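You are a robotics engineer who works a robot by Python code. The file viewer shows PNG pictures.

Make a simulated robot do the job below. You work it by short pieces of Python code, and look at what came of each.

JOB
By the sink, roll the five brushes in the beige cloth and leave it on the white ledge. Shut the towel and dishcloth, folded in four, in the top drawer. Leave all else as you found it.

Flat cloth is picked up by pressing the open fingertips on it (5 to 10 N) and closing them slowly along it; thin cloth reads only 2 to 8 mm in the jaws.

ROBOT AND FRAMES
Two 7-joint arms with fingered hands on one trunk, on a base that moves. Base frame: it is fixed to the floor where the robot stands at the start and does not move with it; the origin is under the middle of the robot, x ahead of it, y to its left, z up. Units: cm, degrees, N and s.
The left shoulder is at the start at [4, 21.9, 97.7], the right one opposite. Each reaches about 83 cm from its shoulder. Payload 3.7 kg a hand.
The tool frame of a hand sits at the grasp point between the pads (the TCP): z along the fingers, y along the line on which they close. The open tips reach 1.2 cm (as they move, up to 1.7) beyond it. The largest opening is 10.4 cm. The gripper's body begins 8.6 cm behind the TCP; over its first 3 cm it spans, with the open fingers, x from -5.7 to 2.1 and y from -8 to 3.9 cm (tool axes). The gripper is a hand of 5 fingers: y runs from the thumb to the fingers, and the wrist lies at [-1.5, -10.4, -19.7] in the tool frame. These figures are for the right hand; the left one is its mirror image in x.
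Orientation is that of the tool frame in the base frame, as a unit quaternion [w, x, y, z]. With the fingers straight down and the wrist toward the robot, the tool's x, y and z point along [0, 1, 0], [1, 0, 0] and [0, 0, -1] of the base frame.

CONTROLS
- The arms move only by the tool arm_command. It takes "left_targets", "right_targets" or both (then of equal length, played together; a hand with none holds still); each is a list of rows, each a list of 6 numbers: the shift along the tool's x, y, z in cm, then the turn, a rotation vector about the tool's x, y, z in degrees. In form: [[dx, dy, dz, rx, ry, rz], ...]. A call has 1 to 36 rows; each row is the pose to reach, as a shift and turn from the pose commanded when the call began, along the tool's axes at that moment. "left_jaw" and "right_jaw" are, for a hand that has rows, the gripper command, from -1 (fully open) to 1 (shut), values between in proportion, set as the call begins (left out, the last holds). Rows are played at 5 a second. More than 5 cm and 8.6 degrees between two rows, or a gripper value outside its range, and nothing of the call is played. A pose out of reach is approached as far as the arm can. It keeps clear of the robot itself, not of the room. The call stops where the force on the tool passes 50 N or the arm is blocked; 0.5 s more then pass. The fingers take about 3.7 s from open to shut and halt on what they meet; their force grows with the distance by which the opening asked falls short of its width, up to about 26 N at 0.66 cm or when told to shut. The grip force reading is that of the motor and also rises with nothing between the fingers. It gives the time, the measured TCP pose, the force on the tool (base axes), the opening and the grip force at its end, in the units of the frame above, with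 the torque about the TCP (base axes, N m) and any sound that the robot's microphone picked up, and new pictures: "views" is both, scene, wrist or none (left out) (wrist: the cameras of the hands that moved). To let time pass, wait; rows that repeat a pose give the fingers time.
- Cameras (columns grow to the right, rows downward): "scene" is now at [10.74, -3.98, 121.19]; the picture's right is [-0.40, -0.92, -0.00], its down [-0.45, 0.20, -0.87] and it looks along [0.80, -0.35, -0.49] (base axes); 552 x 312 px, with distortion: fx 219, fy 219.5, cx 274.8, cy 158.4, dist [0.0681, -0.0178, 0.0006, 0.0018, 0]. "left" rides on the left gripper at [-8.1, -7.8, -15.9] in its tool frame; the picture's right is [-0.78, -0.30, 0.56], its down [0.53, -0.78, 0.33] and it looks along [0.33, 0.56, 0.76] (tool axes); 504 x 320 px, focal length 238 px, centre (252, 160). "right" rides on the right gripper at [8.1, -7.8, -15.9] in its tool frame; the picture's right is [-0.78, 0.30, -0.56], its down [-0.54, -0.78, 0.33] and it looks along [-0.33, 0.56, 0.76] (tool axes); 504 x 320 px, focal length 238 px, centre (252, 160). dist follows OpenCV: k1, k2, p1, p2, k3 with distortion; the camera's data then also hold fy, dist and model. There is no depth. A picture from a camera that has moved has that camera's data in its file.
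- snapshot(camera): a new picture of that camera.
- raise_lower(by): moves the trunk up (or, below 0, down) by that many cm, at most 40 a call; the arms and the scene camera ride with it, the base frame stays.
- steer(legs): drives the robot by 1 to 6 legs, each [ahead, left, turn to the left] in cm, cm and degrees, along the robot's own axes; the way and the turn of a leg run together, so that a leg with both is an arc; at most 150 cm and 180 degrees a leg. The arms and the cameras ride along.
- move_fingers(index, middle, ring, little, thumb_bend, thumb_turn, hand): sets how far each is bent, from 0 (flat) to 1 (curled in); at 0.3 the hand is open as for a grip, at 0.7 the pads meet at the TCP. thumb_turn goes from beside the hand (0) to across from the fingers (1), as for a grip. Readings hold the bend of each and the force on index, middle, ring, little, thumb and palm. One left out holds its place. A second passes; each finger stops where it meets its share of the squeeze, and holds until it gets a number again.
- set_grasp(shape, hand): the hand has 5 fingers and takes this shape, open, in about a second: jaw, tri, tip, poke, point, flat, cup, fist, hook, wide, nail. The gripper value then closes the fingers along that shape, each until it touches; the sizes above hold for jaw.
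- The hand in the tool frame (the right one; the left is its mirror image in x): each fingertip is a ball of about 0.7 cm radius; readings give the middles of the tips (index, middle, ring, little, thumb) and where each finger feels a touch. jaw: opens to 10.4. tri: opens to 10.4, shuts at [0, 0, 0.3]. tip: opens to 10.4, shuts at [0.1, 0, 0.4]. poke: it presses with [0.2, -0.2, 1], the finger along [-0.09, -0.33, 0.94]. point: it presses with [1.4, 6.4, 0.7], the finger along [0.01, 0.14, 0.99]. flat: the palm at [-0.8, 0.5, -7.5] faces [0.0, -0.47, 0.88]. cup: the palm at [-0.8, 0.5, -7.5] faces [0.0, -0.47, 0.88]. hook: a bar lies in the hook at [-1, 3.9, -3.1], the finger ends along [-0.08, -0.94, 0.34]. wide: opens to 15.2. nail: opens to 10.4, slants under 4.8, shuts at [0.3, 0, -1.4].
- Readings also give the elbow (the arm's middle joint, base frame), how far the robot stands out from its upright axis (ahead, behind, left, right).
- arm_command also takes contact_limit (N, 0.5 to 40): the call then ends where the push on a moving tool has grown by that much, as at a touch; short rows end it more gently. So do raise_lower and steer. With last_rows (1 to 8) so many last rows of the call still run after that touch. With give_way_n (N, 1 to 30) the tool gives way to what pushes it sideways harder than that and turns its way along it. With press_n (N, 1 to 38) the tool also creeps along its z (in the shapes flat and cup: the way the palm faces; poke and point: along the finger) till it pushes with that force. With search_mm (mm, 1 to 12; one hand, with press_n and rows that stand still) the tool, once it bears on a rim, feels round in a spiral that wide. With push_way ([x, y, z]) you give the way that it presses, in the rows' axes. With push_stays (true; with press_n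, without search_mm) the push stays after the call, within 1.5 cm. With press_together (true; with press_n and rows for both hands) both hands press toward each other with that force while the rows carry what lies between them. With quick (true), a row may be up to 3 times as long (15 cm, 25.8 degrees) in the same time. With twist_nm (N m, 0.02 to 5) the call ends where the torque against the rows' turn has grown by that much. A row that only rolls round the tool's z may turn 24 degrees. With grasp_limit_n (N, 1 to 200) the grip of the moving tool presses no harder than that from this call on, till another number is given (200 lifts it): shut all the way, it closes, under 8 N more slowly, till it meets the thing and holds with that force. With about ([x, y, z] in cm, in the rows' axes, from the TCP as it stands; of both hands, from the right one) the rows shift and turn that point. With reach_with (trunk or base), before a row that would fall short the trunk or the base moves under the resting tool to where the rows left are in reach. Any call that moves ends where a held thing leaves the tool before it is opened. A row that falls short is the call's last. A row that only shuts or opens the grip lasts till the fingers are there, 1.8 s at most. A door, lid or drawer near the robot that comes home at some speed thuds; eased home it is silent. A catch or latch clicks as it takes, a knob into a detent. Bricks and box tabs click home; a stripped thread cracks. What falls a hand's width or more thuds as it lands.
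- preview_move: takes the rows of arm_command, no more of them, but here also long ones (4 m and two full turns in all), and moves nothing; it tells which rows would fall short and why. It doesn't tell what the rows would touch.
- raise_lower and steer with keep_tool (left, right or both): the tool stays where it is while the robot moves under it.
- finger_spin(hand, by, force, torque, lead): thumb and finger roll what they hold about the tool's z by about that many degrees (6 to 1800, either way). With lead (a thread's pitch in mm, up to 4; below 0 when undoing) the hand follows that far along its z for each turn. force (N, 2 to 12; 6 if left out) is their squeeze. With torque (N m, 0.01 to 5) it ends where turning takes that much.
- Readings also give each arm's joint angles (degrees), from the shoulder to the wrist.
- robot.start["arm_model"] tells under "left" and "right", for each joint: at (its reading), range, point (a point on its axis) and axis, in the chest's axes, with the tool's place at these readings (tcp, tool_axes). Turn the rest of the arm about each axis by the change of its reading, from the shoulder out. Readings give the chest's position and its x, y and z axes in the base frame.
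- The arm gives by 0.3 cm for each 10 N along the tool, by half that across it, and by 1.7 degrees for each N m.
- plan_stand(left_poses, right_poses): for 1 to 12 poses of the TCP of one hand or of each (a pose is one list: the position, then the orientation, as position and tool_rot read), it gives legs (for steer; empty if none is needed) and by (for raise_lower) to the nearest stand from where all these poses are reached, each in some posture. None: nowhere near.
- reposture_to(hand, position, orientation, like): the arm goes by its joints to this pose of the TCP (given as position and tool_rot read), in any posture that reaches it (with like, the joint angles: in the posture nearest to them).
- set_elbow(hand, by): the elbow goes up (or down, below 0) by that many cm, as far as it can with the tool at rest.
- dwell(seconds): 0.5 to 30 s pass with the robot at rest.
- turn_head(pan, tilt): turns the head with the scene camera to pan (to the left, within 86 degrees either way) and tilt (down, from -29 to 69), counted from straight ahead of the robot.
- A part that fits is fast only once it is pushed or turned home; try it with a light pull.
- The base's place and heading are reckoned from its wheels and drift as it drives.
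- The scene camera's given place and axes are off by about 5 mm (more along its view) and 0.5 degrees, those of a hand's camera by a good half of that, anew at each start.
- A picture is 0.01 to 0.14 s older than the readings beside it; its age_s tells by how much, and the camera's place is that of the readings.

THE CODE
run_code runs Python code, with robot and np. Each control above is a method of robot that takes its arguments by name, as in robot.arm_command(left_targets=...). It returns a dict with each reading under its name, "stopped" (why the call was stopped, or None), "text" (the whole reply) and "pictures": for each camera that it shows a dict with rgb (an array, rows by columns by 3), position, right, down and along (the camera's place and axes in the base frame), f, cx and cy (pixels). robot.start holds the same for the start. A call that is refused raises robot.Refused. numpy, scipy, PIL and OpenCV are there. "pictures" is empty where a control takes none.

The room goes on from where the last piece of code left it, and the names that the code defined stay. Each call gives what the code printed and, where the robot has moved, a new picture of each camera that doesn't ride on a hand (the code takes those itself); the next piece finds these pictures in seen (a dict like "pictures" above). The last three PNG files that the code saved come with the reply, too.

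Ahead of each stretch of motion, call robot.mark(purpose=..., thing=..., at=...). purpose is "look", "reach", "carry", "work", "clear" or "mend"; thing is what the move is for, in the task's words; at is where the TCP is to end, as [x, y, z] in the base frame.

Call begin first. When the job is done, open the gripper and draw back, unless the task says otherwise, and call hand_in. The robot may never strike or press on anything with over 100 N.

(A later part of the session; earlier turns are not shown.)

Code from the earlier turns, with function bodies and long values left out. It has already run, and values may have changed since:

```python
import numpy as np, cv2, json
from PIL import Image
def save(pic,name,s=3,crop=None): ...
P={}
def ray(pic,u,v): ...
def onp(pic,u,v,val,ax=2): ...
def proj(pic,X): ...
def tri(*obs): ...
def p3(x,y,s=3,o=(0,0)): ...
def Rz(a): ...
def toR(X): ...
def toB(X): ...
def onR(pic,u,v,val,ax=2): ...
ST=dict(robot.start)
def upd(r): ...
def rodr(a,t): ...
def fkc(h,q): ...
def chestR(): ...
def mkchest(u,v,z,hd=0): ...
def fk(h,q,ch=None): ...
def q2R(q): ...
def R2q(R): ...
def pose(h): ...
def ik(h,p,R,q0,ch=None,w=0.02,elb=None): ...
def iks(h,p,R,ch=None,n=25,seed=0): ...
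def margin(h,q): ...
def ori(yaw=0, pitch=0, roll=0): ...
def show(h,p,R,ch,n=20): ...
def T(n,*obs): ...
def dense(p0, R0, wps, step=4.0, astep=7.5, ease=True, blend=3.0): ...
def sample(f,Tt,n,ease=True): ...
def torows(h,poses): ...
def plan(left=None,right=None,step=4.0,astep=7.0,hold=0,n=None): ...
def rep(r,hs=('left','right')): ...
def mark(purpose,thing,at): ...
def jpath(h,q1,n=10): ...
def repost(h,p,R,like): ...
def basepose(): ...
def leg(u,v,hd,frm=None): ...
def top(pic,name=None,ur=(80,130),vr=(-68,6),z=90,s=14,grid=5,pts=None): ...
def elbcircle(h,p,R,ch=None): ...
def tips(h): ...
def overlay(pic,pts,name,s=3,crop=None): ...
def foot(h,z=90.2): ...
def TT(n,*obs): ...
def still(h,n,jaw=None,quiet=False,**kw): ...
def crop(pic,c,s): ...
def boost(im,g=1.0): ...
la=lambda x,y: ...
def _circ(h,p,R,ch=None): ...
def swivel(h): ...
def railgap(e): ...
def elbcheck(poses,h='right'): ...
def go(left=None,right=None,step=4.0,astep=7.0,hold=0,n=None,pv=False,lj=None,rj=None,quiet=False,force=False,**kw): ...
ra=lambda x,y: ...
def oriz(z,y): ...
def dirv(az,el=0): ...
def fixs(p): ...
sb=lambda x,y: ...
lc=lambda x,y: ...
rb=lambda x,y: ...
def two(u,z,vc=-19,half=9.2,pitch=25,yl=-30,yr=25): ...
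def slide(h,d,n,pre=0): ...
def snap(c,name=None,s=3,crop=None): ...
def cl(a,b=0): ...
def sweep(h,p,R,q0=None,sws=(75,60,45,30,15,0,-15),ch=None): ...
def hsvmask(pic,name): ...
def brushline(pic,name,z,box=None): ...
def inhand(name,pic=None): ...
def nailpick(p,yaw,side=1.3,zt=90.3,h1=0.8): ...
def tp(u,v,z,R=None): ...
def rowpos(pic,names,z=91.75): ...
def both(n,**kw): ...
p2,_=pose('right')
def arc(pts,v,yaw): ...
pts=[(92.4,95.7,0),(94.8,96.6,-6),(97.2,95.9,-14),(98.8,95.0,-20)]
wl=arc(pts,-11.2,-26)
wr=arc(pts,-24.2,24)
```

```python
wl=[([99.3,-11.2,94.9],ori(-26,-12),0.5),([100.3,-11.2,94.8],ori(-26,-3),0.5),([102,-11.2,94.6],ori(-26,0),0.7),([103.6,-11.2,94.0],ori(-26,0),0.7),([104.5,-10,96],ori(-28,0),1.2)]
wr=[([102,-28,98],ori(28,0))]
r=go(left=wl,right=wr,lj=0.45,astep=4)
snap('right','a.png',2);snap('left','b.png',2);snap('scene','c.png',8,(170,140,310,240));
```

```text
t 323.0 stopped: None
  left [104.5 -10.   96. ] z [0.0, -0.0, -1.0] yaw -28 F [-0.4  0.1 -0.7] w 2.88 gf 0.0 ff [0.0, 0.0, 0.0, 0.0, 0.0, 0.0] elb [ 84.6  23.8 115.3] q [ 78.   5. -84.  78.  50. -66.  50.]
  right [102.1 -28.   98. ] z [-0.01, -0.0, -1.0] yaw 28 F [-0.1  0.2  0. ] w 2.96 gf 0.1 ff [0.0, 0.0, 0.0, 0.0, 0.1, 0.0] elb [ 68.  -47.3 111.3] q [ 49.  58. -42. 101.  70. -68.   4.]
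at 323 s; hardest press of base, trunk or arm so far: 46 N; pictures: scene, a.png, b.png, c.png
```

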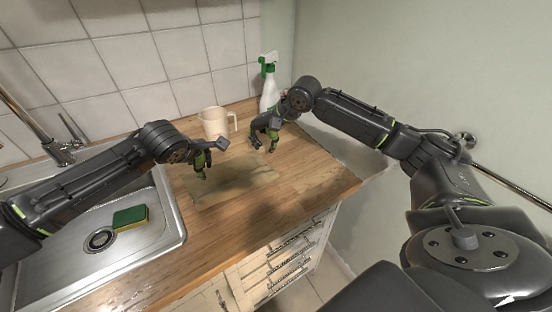

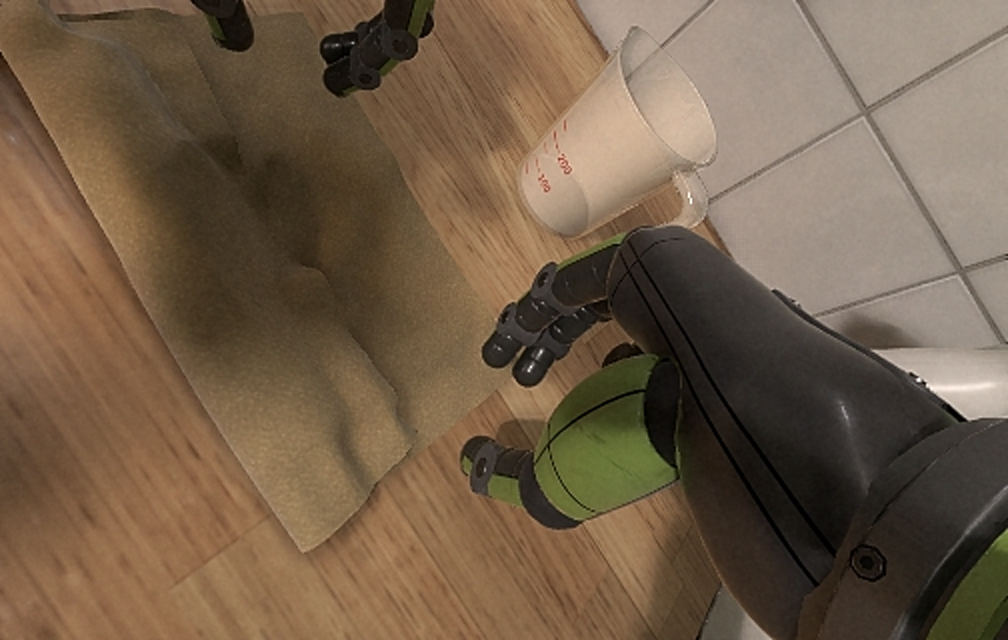

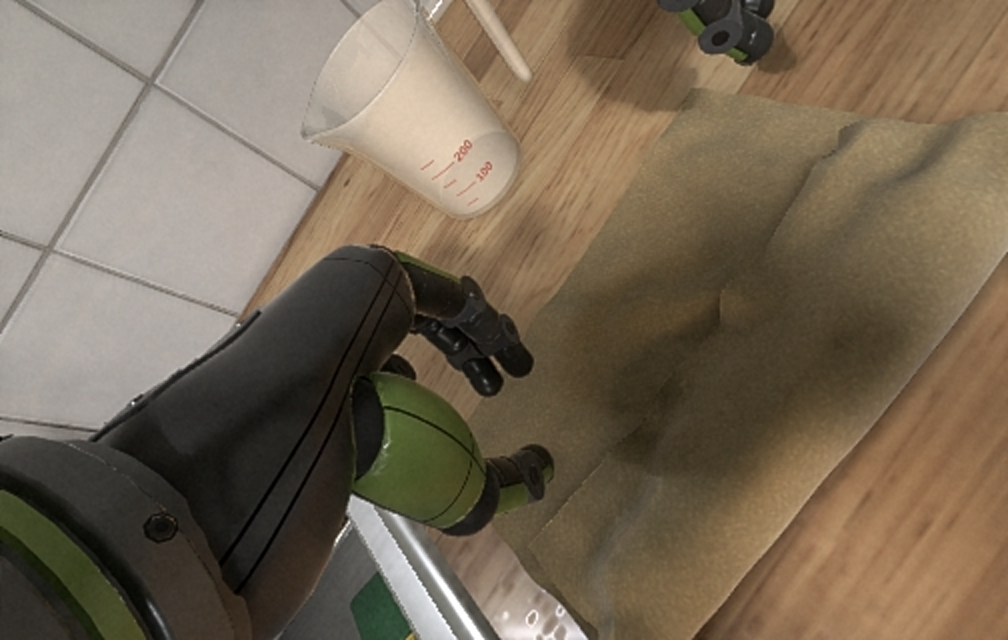

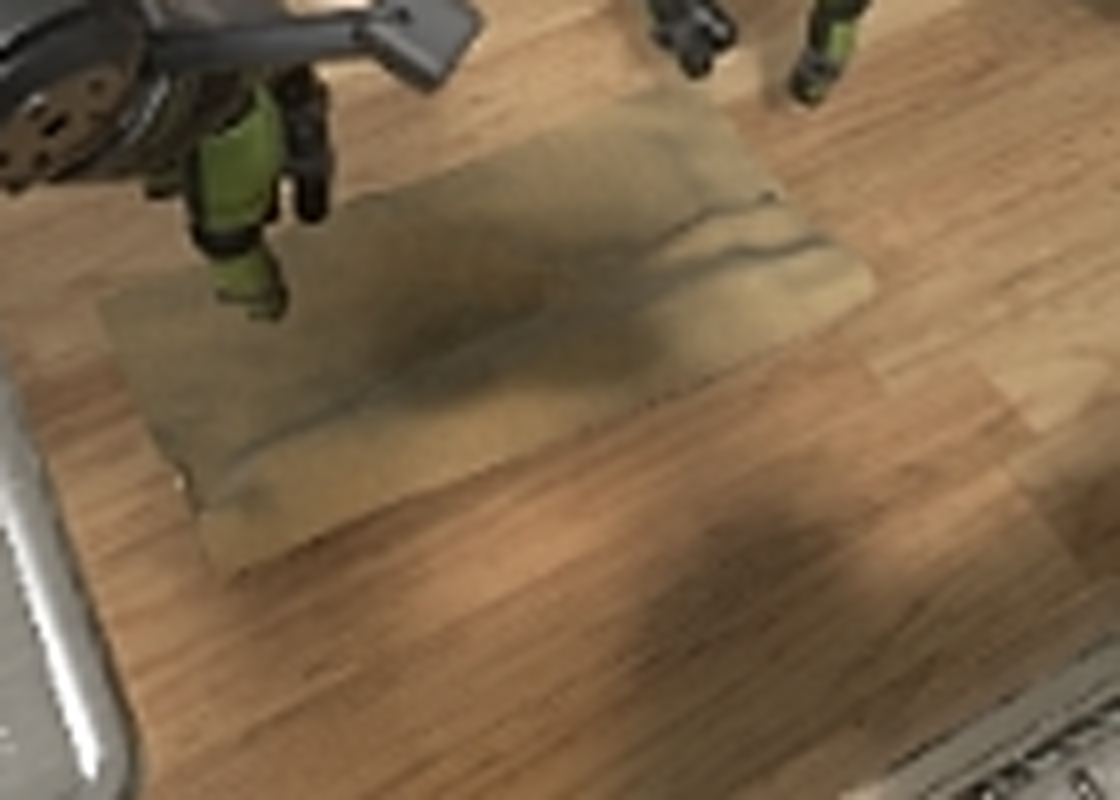

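```python
P['l40']=snap('left');P['r40']=snap('right');P['s40']=snap('scene')
a=boost(top(P['l40'],None,ur=(90,114),vr=(-33,0),z=91.3,s=30),1.0); Image.fromarray(a).save('a.png')
b=boost(top(P['r40'],None,ur=(90,114),vr=(-33,0),z=91.3,s=30),1.0); Image.fromarray(b).save('b.png')
TT('near right corner',(P['r40'],*p3(303,552,2)),(P['s40'],*p3(875,295,8,(170,140))))
TT('flap right corner',(P['r40'],*p3(412,445,2)),(P['l40'],*p3(843,128,2)))
TT('flap edge kink',(P['r40'],*p3(322,270,2)),(P['l40'],*p3(720,292,2)))
TT('far right',(P['r40'],*p3(503,388,2)),(P['l40'],*p3(693,88,2)))
```

```text
near right corner [ 94.5 -28.8  91.3] [0.11, 0.11]
flap right corner [101.8 -28.5  89.6] [0.21, 0.21]
flap edge kink [101.5 -18.7  92.2] [0.05, 0.05]
far right [109.6 -29.4  89.6] [0.76, 0.76]
at 323 s; hardest press of base, trunk or arm so far: 46 N; pictures: a.png, b.png
```

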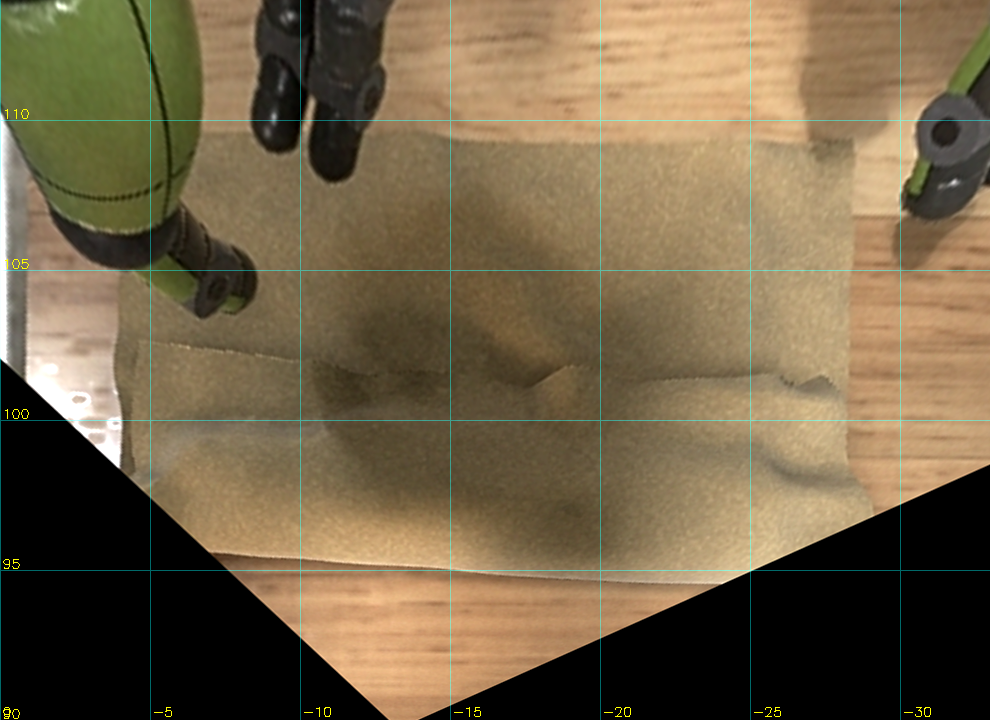

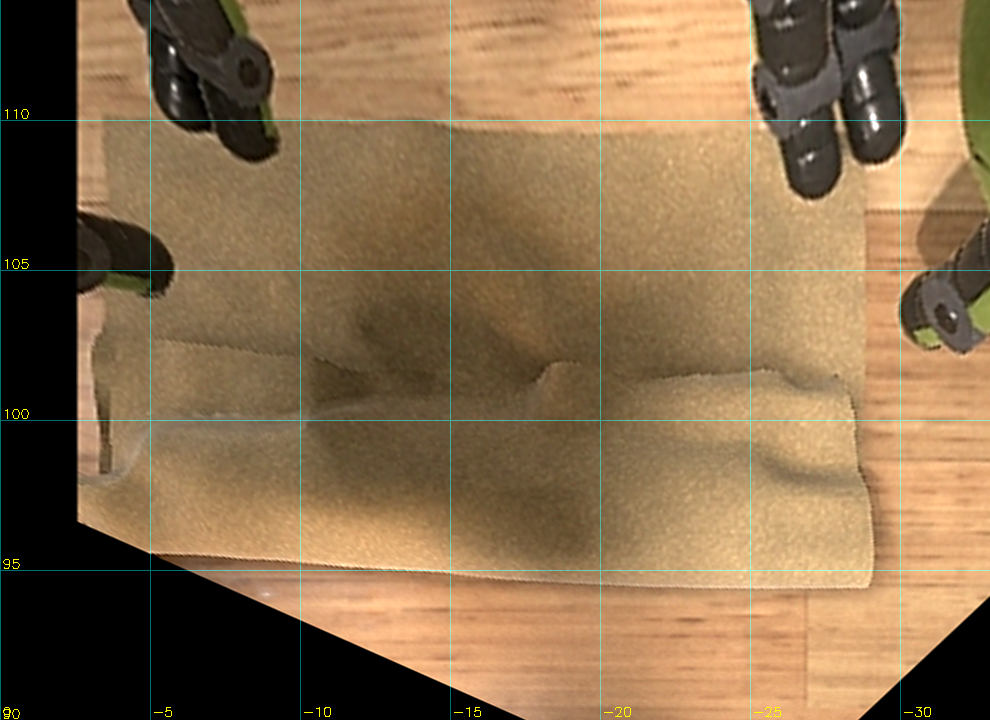

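```python
pl=np.array([98.9,-9.5,0]); pr=np.array([98.1,-23.5,0])
mark('work','beige cloth',pr+[0,0,92.4])
wl=[(pl+[1,0,97],ori(-25,0)),(pl+[0,0,94.6],None,1.5)]
wr=[(pr+[1,-1,97.5],ori(25,0)),(pr+[0,0,94.6],None,1.5)]
r=go(left=wl,right=wr,lj=-1,rj=-1,step=1.0,hold=5)
P['l41']=snap('left');P['r41']=snap('right')
pts=list(tips('left')[[0,1,4]])+list(tips('right')[[0,1,4]]); print(np.array(pts))
a=top(P['l41'],None,ur=(90,112),vr=(-32,-2),z=91.3,s=20,pts=pts)
b=top(P['r41'],None,ur=(90,112),vr=(-32,-2),z=91.3,s=20,pts=pts)
Image.fromarray(np.hstack([a,b])).save('a.png')
```

```text
t 325.7 stopped: None
  left [98.9 -9.5 94.6] z [0.0, 0.0, -1.0] yaw -25 F [-0.9  0.3 -0.3] w 9.86 gf 0.1 ff [0.0, 0.0, 0.0, 0.1, 0.0, 0.1] elb [ 84.2  25.2 114.1] q [ 76.   8. -87.  92.  44. -73.  63.]
  right [ 98.1 -23.5  94.6] z [0.0, -0.0, -1.0] yaw 25 F [-0.   0.1  0.5] w 10.3 gf 0.1 ff [0.0, 0.1, 0.0, 0.0, 0.1, 0.0] elb [ 66.5 -47.4 109.5] q [ 42.  59. -44. 113.  58. -66.  20.]
[[103.7 -12.8  94.3]
 [104.6 -11.2  94.2]
 [ 93.5  -7.1  94.4]
 [102.9 -20.3  94.3]
 [103.9 -21.8  94.2]
 [ 92.7 -26.1  94.4]]
at 326 s; hardest press of base, trunk or arm so far: 46 N; pictures: scene, a.png
```

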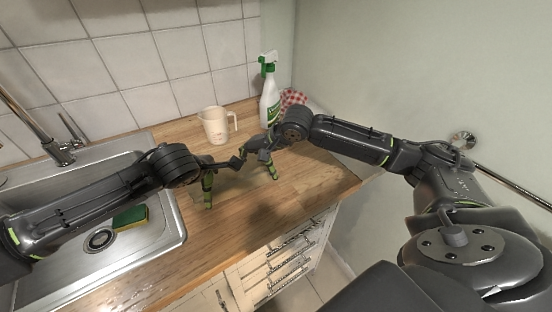

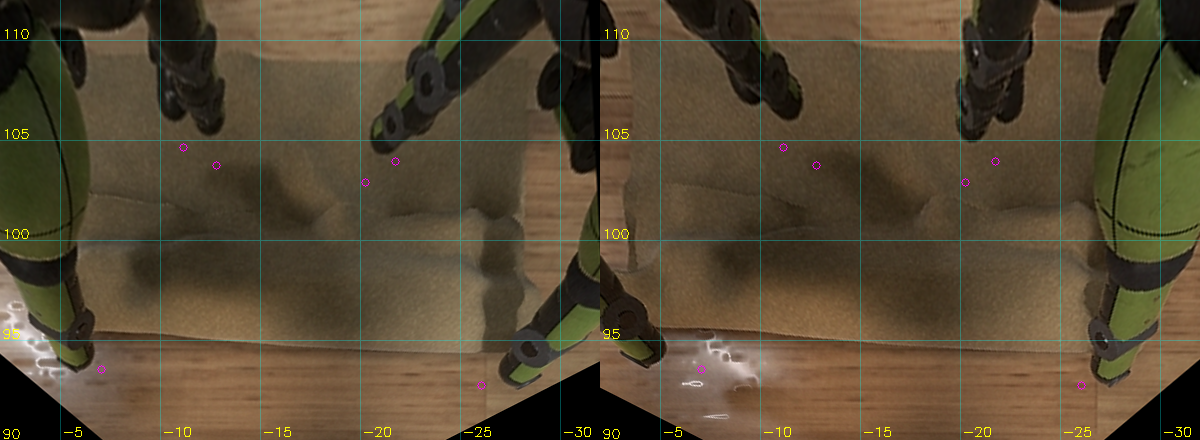

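```python
r=go(left=[(pl+[0,0,92.25],None)],right=[(pr+[0,0,92.4],None)],step=0.8,contact_limit=2.5)
zl=pose('left')[0][2]; zr=pose('right')[0][2]
r=go(left=[([97.8,-9.5,max(zl,92.3)],None)],right=[([97.5,-23.5,max(zr,92.45)],None)],n=6,hold=4,lj=0.03,rj=0.0,grasp_limit_n=4)
snap('right','a.png',2);snap('left','b.png',2);
```

```text
t 327.4 stopped: None
  left [98.9 -9.5 92.2] z [0.0, 0.0, -1.0] yaw -25 F [-0.9  0.1 -0.4] w 9.86 gf 0.1 ff [0.0, 0.0, 0.0, 0.1, 0.0, 0.0] elb [ 84.   25.2 112.7] q [ 74.   8. -88.  90.  41. -71.  63.]
  right [ 98.1 -23.5  92.4] z [0.01, 0.0, -1.0] yaw 25 F [ 0.  -0.2  0.2] w 10.3 gf 0.1 ff [0.0, 0.1, 0.1, 0.1, 0.1, 0.0] elb [ 66.1 -47.4 108.8] q [ 40.  58. -45. 112.  56. -63.  19.]
t 329.7 stopped: None
  left [97.8 -9.5 92.3] z [0.0, 0.0, -1.0] yaw -25 F [-0.8  0.3  0.1] w 4.0 gf 0.4 ff [0.0, 0.0, 0.0, 0.1, 0.1, 0.1] elb [ 83.9  25.4 112.6] q [ 73.   8. -88.  93.  40. -72.  64.]
  right [ 97.5 -23.5  92.4] z [0.0, -0.0, -1.0] yaw 25 F [ 0.  -0.3  0.4] w 4.38 gf 0.6 ff [0.0, 0.1, 0.0, 0.0, 0.0, 0.0] elb [ 65.7 -47.5 109. ] q [ 39.  59. -45. 114.  56. -63.  20.]
at 330 s; hardest press of base, trunk or arm so far: 46 N; pictures: scene, a.png, b.png
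```

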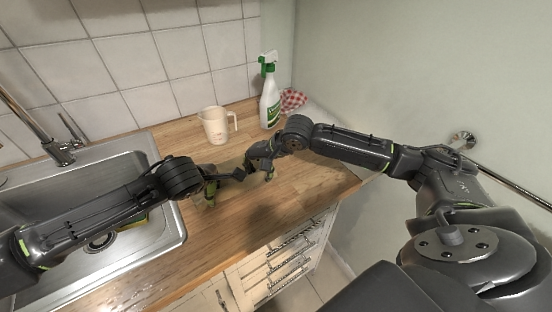

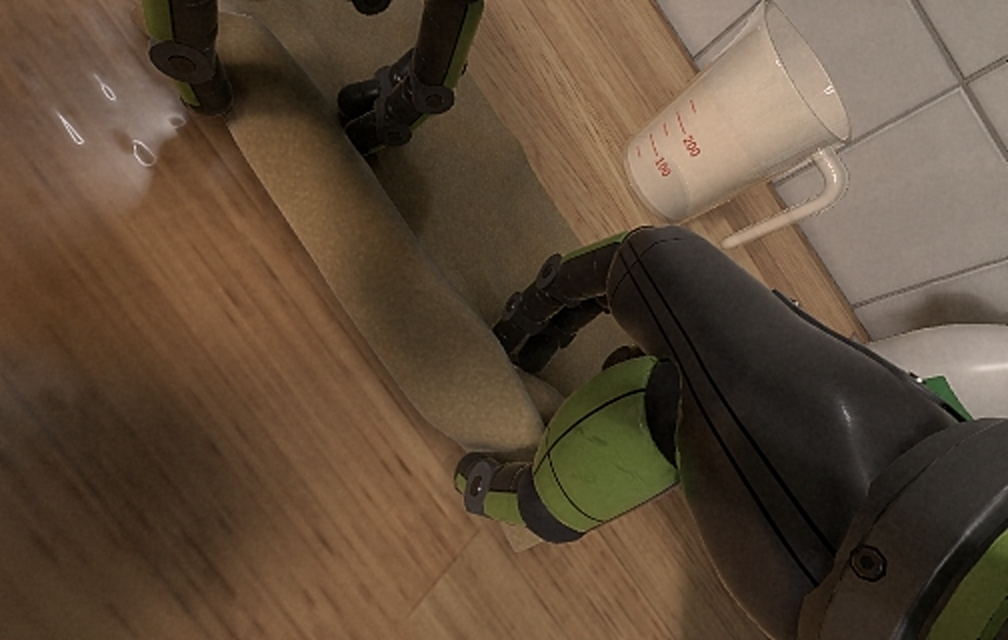

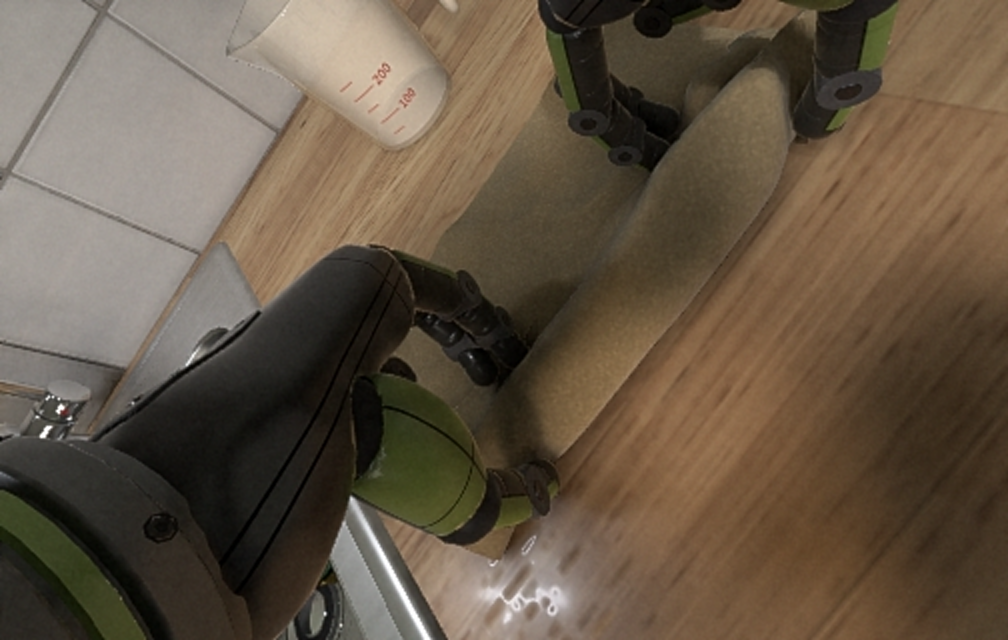

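```python
pl=np.array([107.2,-9.2,0]); pr=np.array([107.0,-22.9,0])
mark('work','beige cloth',pr+[0,0,92.3])
r=both(3,left_jaw=-0.25,right_jaw=-0.25)
p1,_=pose('left'); p2,_=pose('right')
wl=[(p1+[0,0,4],None,1.5),(pl+[-1.5,0,96.5],ori(-27,0)),(pl+[0,0,94],None,1.5)]
wr=[(p2+[0,0,4],None,1.5),(pr+[-1.5,0,96.5],ori(27,0)),(pr+[0,0,94],None,1.5)]
r=go(left=wl,right=wr,step=2.5)
r=both(3,left_jaw=0.17,right_jaw=0.17,grasp_limit_n=12); rep(r)
P['l42']=snap('left');P['r42']=snap('right','b.png',2)
pts=list(tips('left')[[0,1,4]])+list(tips('right')[[0,1,4]]); print(np.array(pts))
a=top(P['l42'],None,ur=(92,114),vr=(-32,-2),z=91.2,s=20,pts=pts)
b=top(P['r42'],None,ur=(92,114),vr=(-32,-2),z=91.2,s=20,pts=pts)
Image.fromarray(boost(np.hstack([a,b]))).save('a.png');snap('scene','c.png',8,(170,140,310,240));
```

```text
t 333.4 stopped: None
  left [107.2  -9.3  94. ] z [0.0, -0.0, -1.0] yaw -27 F [-1.1  0.6 -0.1] w 6.38 gf 0.0 ff [0.0, 0.0, 0.1, 0.0, 0.0, 0.0] elb [ 84.4  22.9 114.3] q [ 76.   4. -84.  70.  50. -62.  45.]
  right [107.  -22.8  94. ] z [-0.0, 0.0, -1.0] yaw 27 F [-0.1 -0.1  0.1] w 6.28 gf 0.1 ff [0.0, 0.0, 0.0, 0.1, 0.0, 0.0] elb [ 72.8 -42.7 108.5] q [ 52.  46. -48.  91.  61. -66.   6.]
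t 334.7 stopped: None
  left [107.2  -9.3  94. ] z [0.0, -0.0, -1.0] yaw -27 F [-1.1  0.6 -0.2] w 4.28 gf 0.1 ff [0.0, 0.1, 0.1, 0.0, 0.1, 0.0] elb [ 84.4  22.9 114.3] q [ 76.   4. -84.  70.  50. -62.  45.]
  right [106.9 -22.9  94. ] z [-0.0, 0.0, -1.0] yaw 27 F [ 0.3 -0.2 -0.1] w 4.32 gf 0.1 ff [0.0, 0.0, 0.0, 0.1, 0.0, 0.0] elb [ 72.7 -42.7 108.5] q [ 52.  46. -47.  91.  61. -66.   6.]
[[109.4 -11.4  93.5]
 [110.2  -9.8  93.5]
 [104.7  -7.9  93.7]
 [109.1 -20.8  93.7]
 [109.8 -22.5  93.7]
 [104.3 -24.2  93.7]]
at 335 s; hardest press of base, trunk or arm so far: 46 N; pictures: scene, b.png, a.png, c.png
```

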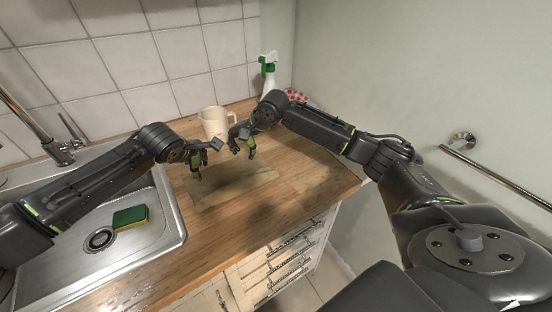

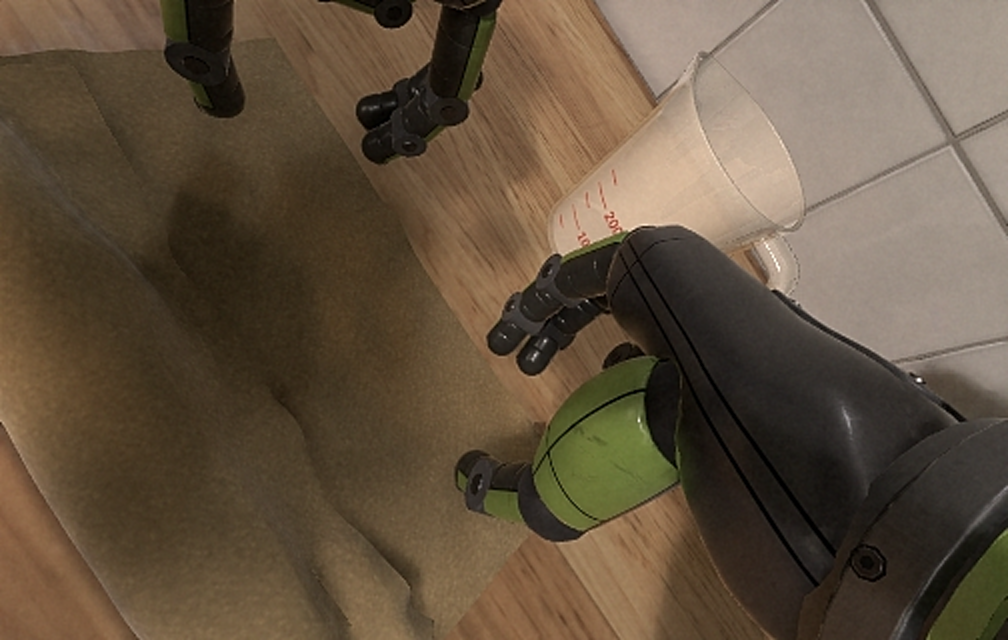

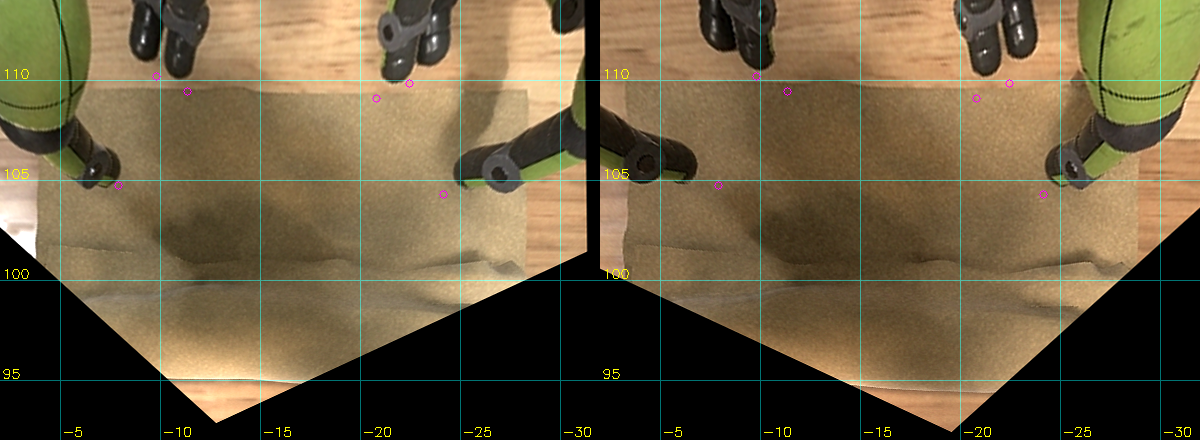

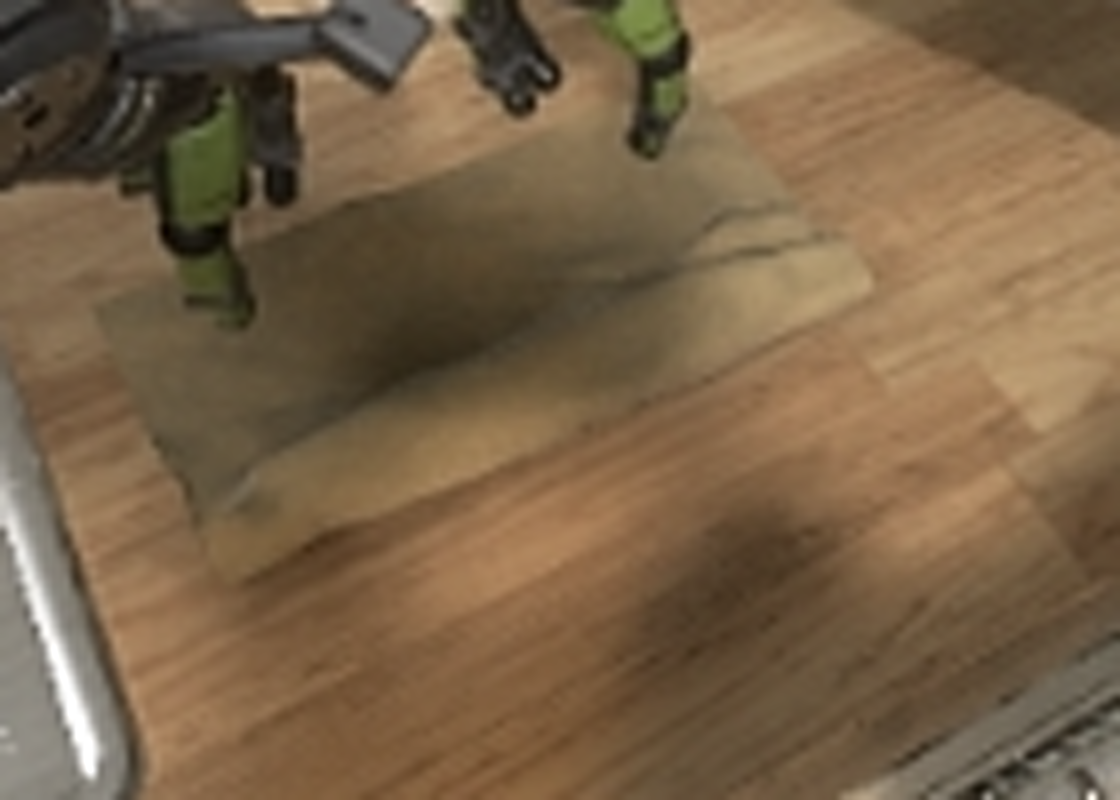

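```python
r=go(left=[(pl+[-.5,0,92.35],None)],right=[(pr+[-.4,0,92.5],None)],step=0.7,quiet=True)
r=both(5,press_n=5)
r=both(8,press_n=5,left_jaw=1,right_jaw=1,grasp_limit_n=12); rep(r)
p1,_=pose('left'); p2,_=pose('right')
r=go(left=[(p1+[-0.6,-.1,2.5],None)],right=[(p2+[-0.6,.1,2.5],None)],step=0.8)
snap('right','a.png',2);snap('left','b.png',2);
```

```text
t 341.2 stopped: None
  left [106.7  -9.3  92.2] z [0.0, -0.01, -1.0] yaw -27 F [-1.6 -1.8  4.8] w 0.0 gf 12.2 ff [0.0, 0.0, 0.1, 0.0, 0.1, 0.0] elb [ 84.1  23.  113.1] q [ 74.   4. -84.  70.  48. -60.  46.]
  right [106.7 -22.7  92.4] z [0.0, 0.01, -1.0] yaw 27 F [1.1 3.  5.1] w 0.0 gf 12.3 ff [0.0, 0.1, 0.1, 0.1, 0.0, 0.0] elb [ 72.3 -42.7 107.8] q [ 50.  46. -48.  90.  60. -63.   6.]
t 342.6 stopped: None
  left [106.2  -9.3  94.3] z [0.0, -0.0, -1.0] yaw -27 F [-1.  -2.1 -0.4] w 0.0 gf 12.3 ff [0.0, 0.0, 0.0, 0.1, 0.1, 0.0] elb [ 84.3  23.4 114. ] q [ 76.   5. -83.  74.  49. -64.  47.]
  right [106.1 -22.7  94.5] z [-0.0, 0.01, -1.0] yaw 27 F [0.4 2.9 0. ] w 0.0 gf 11.5 ff [0.0, 0.1, 0.1, 0.0, 0.0, 0.0] elb [ 72.2 -43.2 108.6] q [ 52.  47. -47.  94.  60. -66.   7.]
at 343 s; hardest press of base, trunk or arm so far: 46 N; pictures: scene, a.png, b.png
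```

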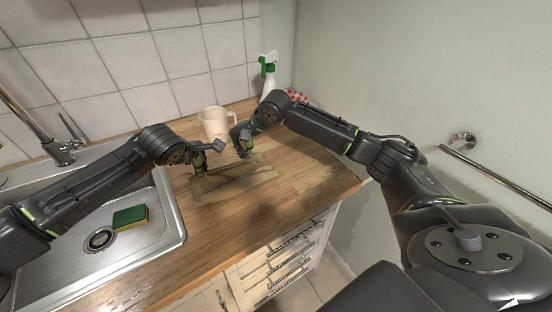

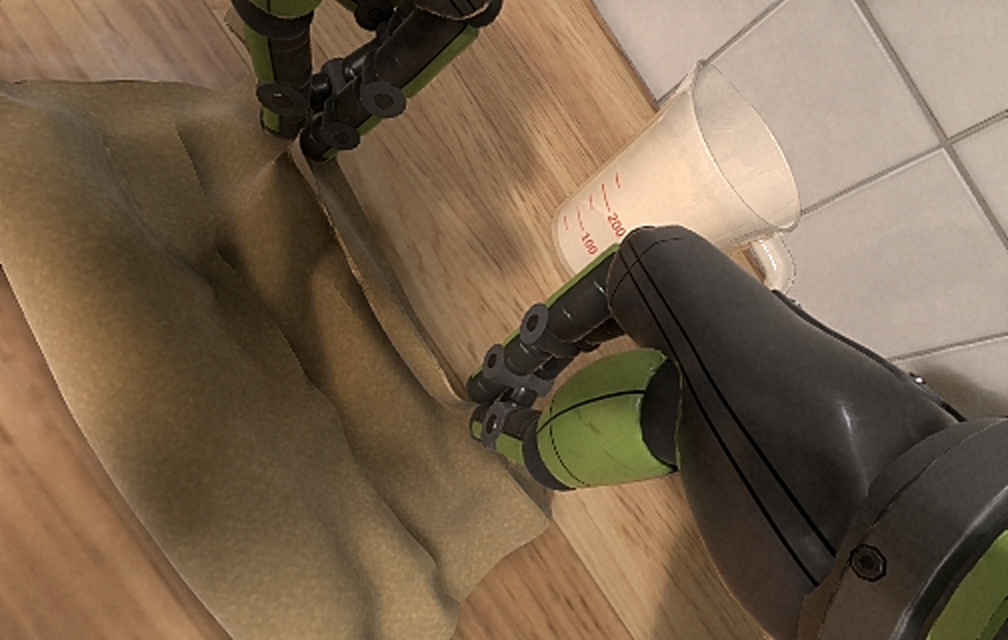

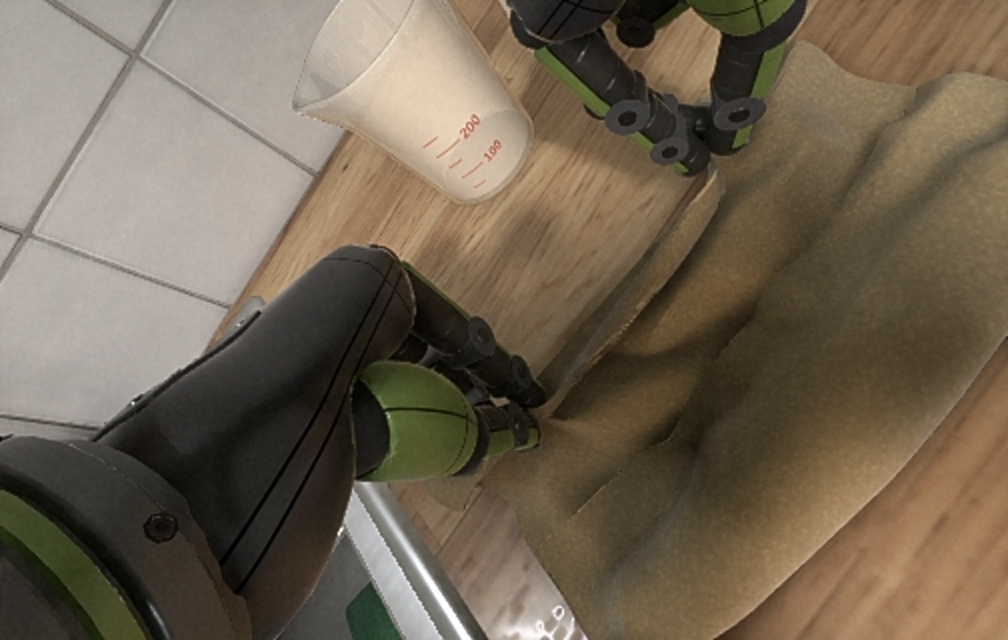

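```python
P['l43']=snap('left');P['r43']=snap('right');P['s43']=snap('scene')
a=top(P['s43'],None,ur=(92,114),vr=(-32,-2),z=91.6,s=20)
b=top(P['r43'],None,ur=(92,114),vr=(-32,-2),z=91.6,s=20)
Image.fromarray(boost(np.hstack([a,b]))).save('a.png')
print(ST['left_fingertips'],ST['right_fingertips'])
```

```text
[[-0.78, 0.45, 0.5], [1.29, 0.09, 0.49], [2.52, -0.51, -6.46], [3.69, -0.48, -7.11], [0.09, -0.71, 0.5]] [[0.96, 0.42, 0.48], [-0.7, 0.12, 0.48], [-2.47, -0.46, -6.48], [-3.7, -0.51, -6.98], [0.13, -0.79, 0.31]]
at 343 s; hardest press of base, trunk or arm so far: 46 N; pictures: a.png
```

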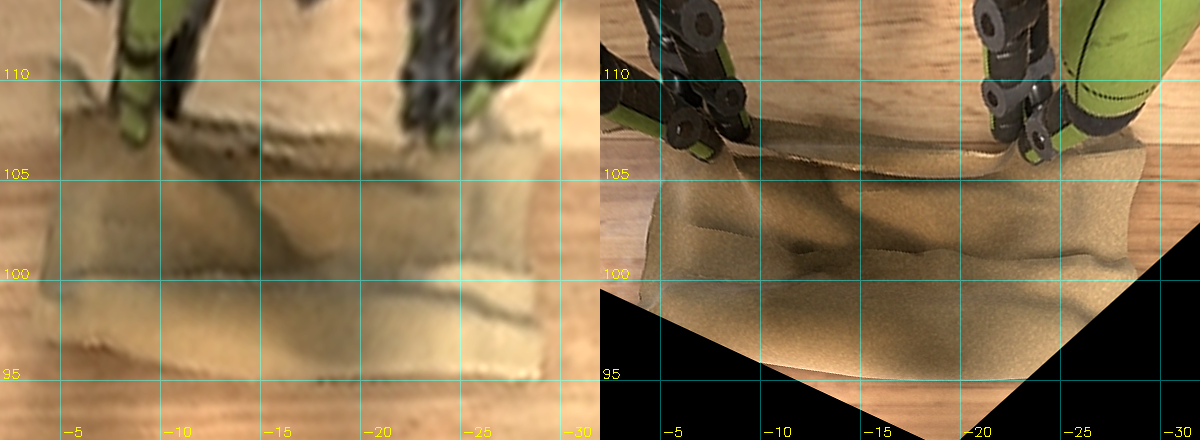

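```python
pts=[(104.6,96.2,3),(102.2,97.8,8),(99.4,98.0,13),(97.1,96.8,17),(95.5,94.9,20)]
wl=[([u+.4,-9.9,z-.1],ori(-31,pi)) for u,z,pi in pts]; wr=[([u,-22.2,z],ori(31,pi)) for u,z,pi in pts]
go(left=wl,right=wr,pv=True,step=1.0)
mark('work','beige cloth',wr[-1][0])
r=go(left=wl,right=wr,step=1.0,astep=4,hold=1)
snap('right','a.png',2);snap('left','b.png',2);snap('scene','c.png',8,(170,140,310,240));
```

```text
swivel, rail gap now, with drift: (64, np.float64(4.2), np.float64(4.2))
15 rows: every row is in reach
t 346.3 stopped: None
  left [95.9 -9.8 94.8] z [0.29, -0.18, -0.94] yaw -31 F [-0.1  0.2  0. ] w 0.0 gf 11.6 ff [0.1, 0.0, 0.0, 0.0, 0.0, 0.0] elb [ 82.   29.4 109.2] q [ 66.  16. -88. 110.  14. -69.  72.]
  right [ 95.4 -22.3  94.9] z [0.3, 0.17, -0.94] yaw 31 F [-0.2 -0.1  0.5] w 0.0 gf 12.1 ff [0.0, 0.1, 0.1, 0.0, 0.0, 0.0] elb [ 59.2 -50.6 111.5] q [ 21.  71. -36. 124.  48. -34.  22.]
at 346 s; hardest press of base, trunk or arm so far: 46 N; pictures: scene, a.png, b.png, c.png
```

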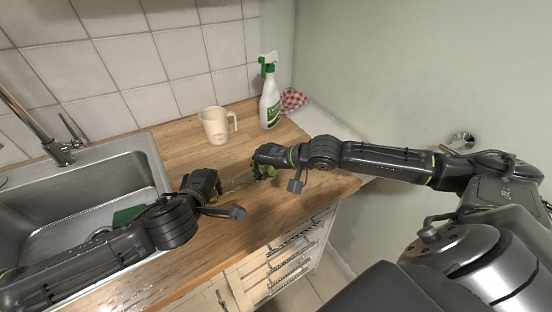

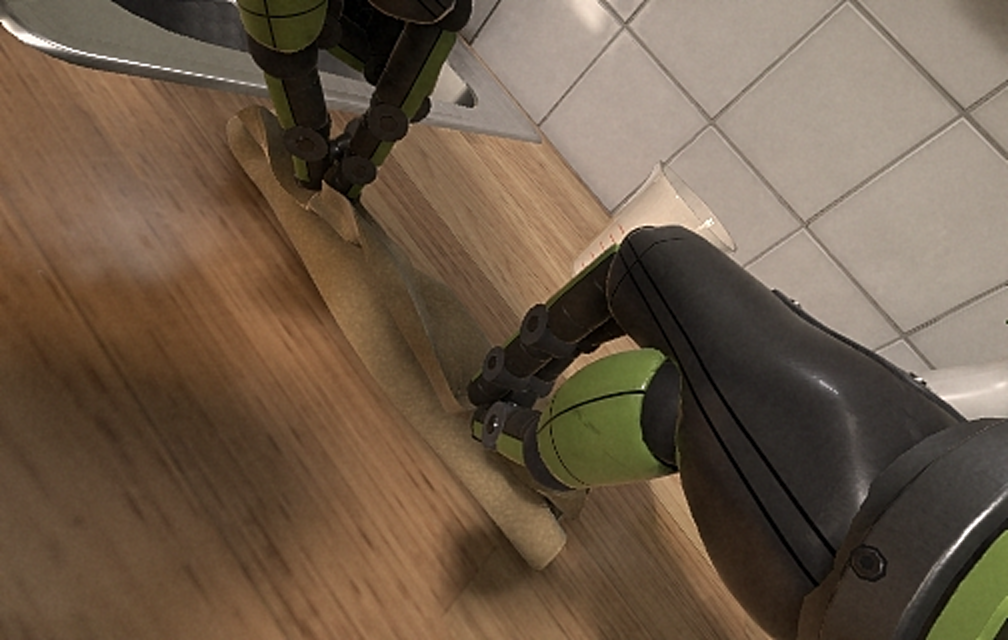

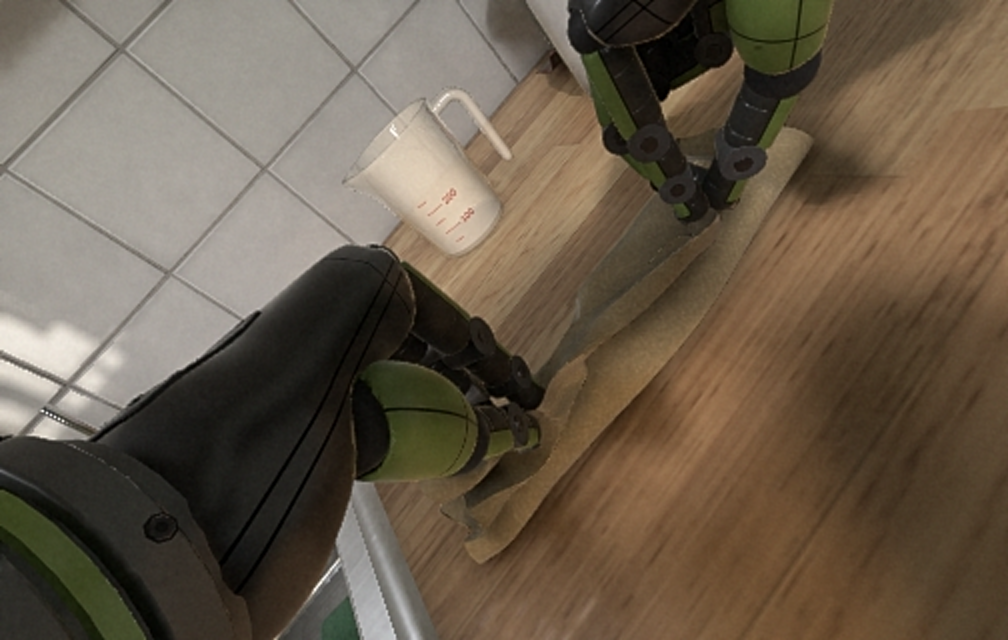

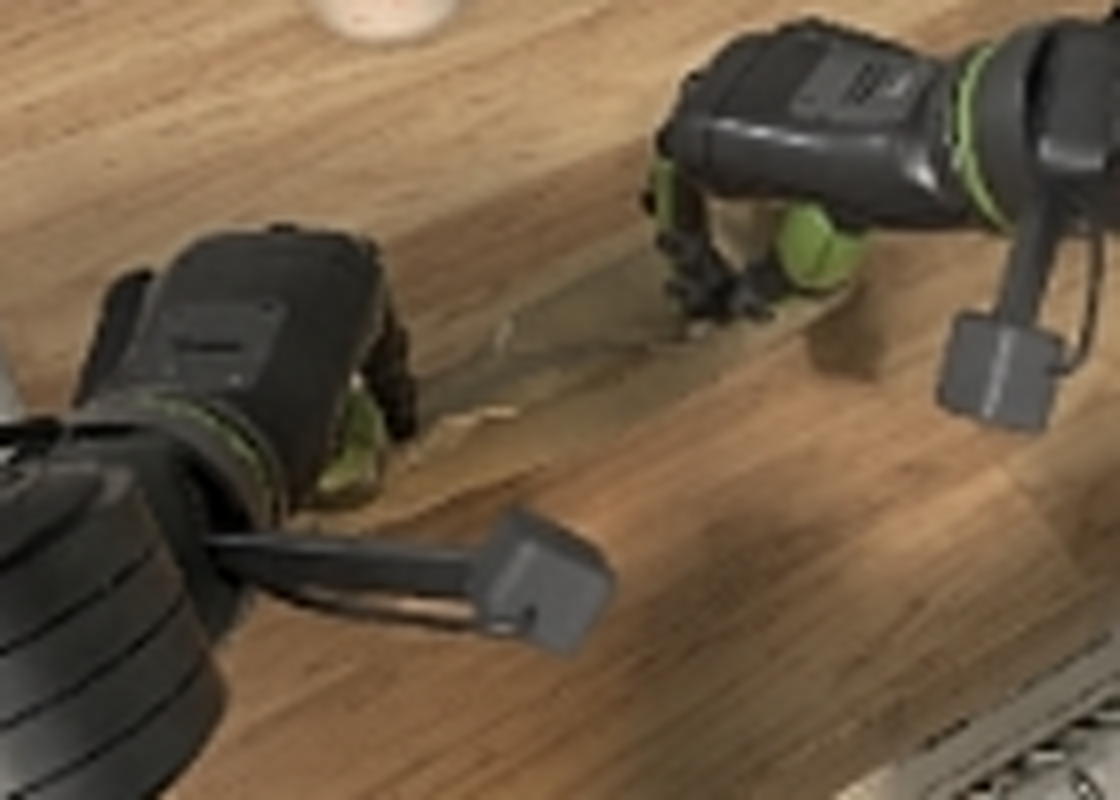

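```python
P['l44']=snap('left');P['r44']=snap('right')
pts=[pose('left')[0],pose('right')[0]]
a=top(P['l44'],None,ur=(88,108),vr=(-32,-2),z=91.6,s=20,pts=pts)
b=top(P['r44'],None,ur=(88,108),vr=(-32,-2),z=91.6,s=20,pts=pts)
Image.fromarray(boost(np.hstack([a,b]))).save('a.png')
TT('hem fold mid',(P['r44'],*p3(358,245,2)),(P['l44'],*p3(585,362,2)))
TT('right end near',(P['r44'],*p3(541,569,2)),(P['l44'],*p3(812,140,2)))
TT('left end near',(P['r44'],*p3(228,135,2)),(P['l44'],*p3(480,562,2)))
```

```text
hem fold mid [ 95.3 -13.2  93.9] [0.1, 0.1]
right end near [ 95.5 -29.2  90.7] [0.12, 0.12]
left end near [95.6 -4.  91.3] [0.06, 0.06]
at 346 s; hardest press of base, trunk or arm so far: 46 N; pictures: a.png
```

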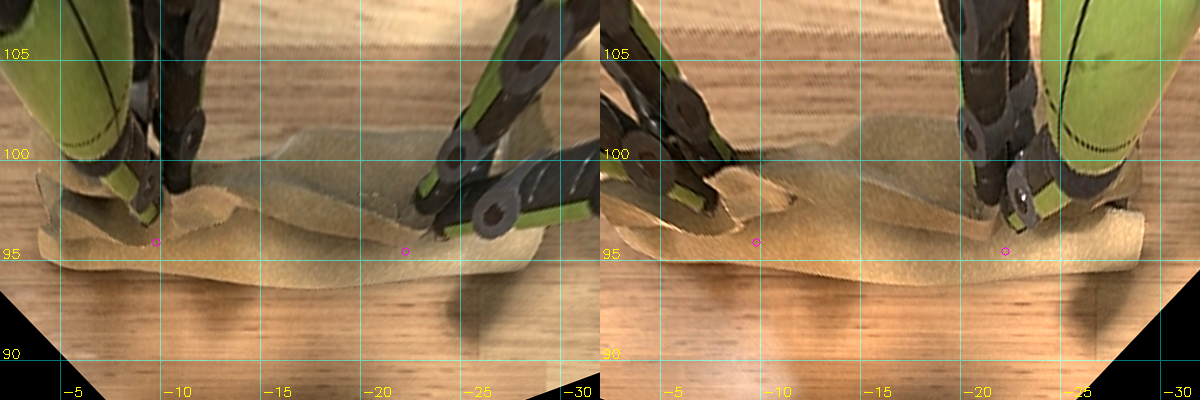

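```python
pts=[(95.0,94.9,14,.4),(94.2,94.85,3,.4),(92.9,94.6,0,.6),(91.6,93.7,0,.6),(90.9,92.9,0,.6),(89.5,93.0,0,.8)]
wl=[([u+.4,-9.7,z-.1],ori(-30,pi),s) for u,z,pi,s in pts]+[([89,-6,99],ori(-30,5),2)]; wr=[([u,-22.4,z],ori(30,pi),s) for u,z,pi,s in pts]+[([90,-24,99],ori(25,0),2)]
go(left=wl,right=wr,pv=True)
r=go(left=wl,right=wr,astep=4,lj=0.42,rj=0.42)
snap('right','a.png',2);snap('left','b.png',2);snap('scene','c.png',8,(170,140,310,240));
```

```text
swivel, rail gap now, with drift: (82, np.float64(2.1), np.float64(2.1))
17 rows: every row is in reach
t 350.4 stopped: None
  left [89.  -5.9 99. ] z [0.08, -0.04, -1.0] yaw -30 F [-0.7  0.4 -0.2] w 3.22 gf 0.0 ff [0.1, 0.0, 0.1, 0.1, 0.0, 0.0] elb [ 83.3  30.2 113.3] q [ 74.  17. -83. 121.  38. -86.  70.]
  right [ 90. -24.  99.] z [-0.0, 0.0, -1.0] yaw 25 F [ 0.1  0.  -0.1] w 3.12 gf 0.1 ff [0.0, 0.1, 0.1, 0.1, 0.0, 0.0] elb [ 61.3 -50.8 113.9] q [ 36.  72. -36. 131.  64. -67.  28.]
at 350 s; hardest press of base, trunk or arm so far: 46 N; pictures: scene, a.png, b.png, c.png
```

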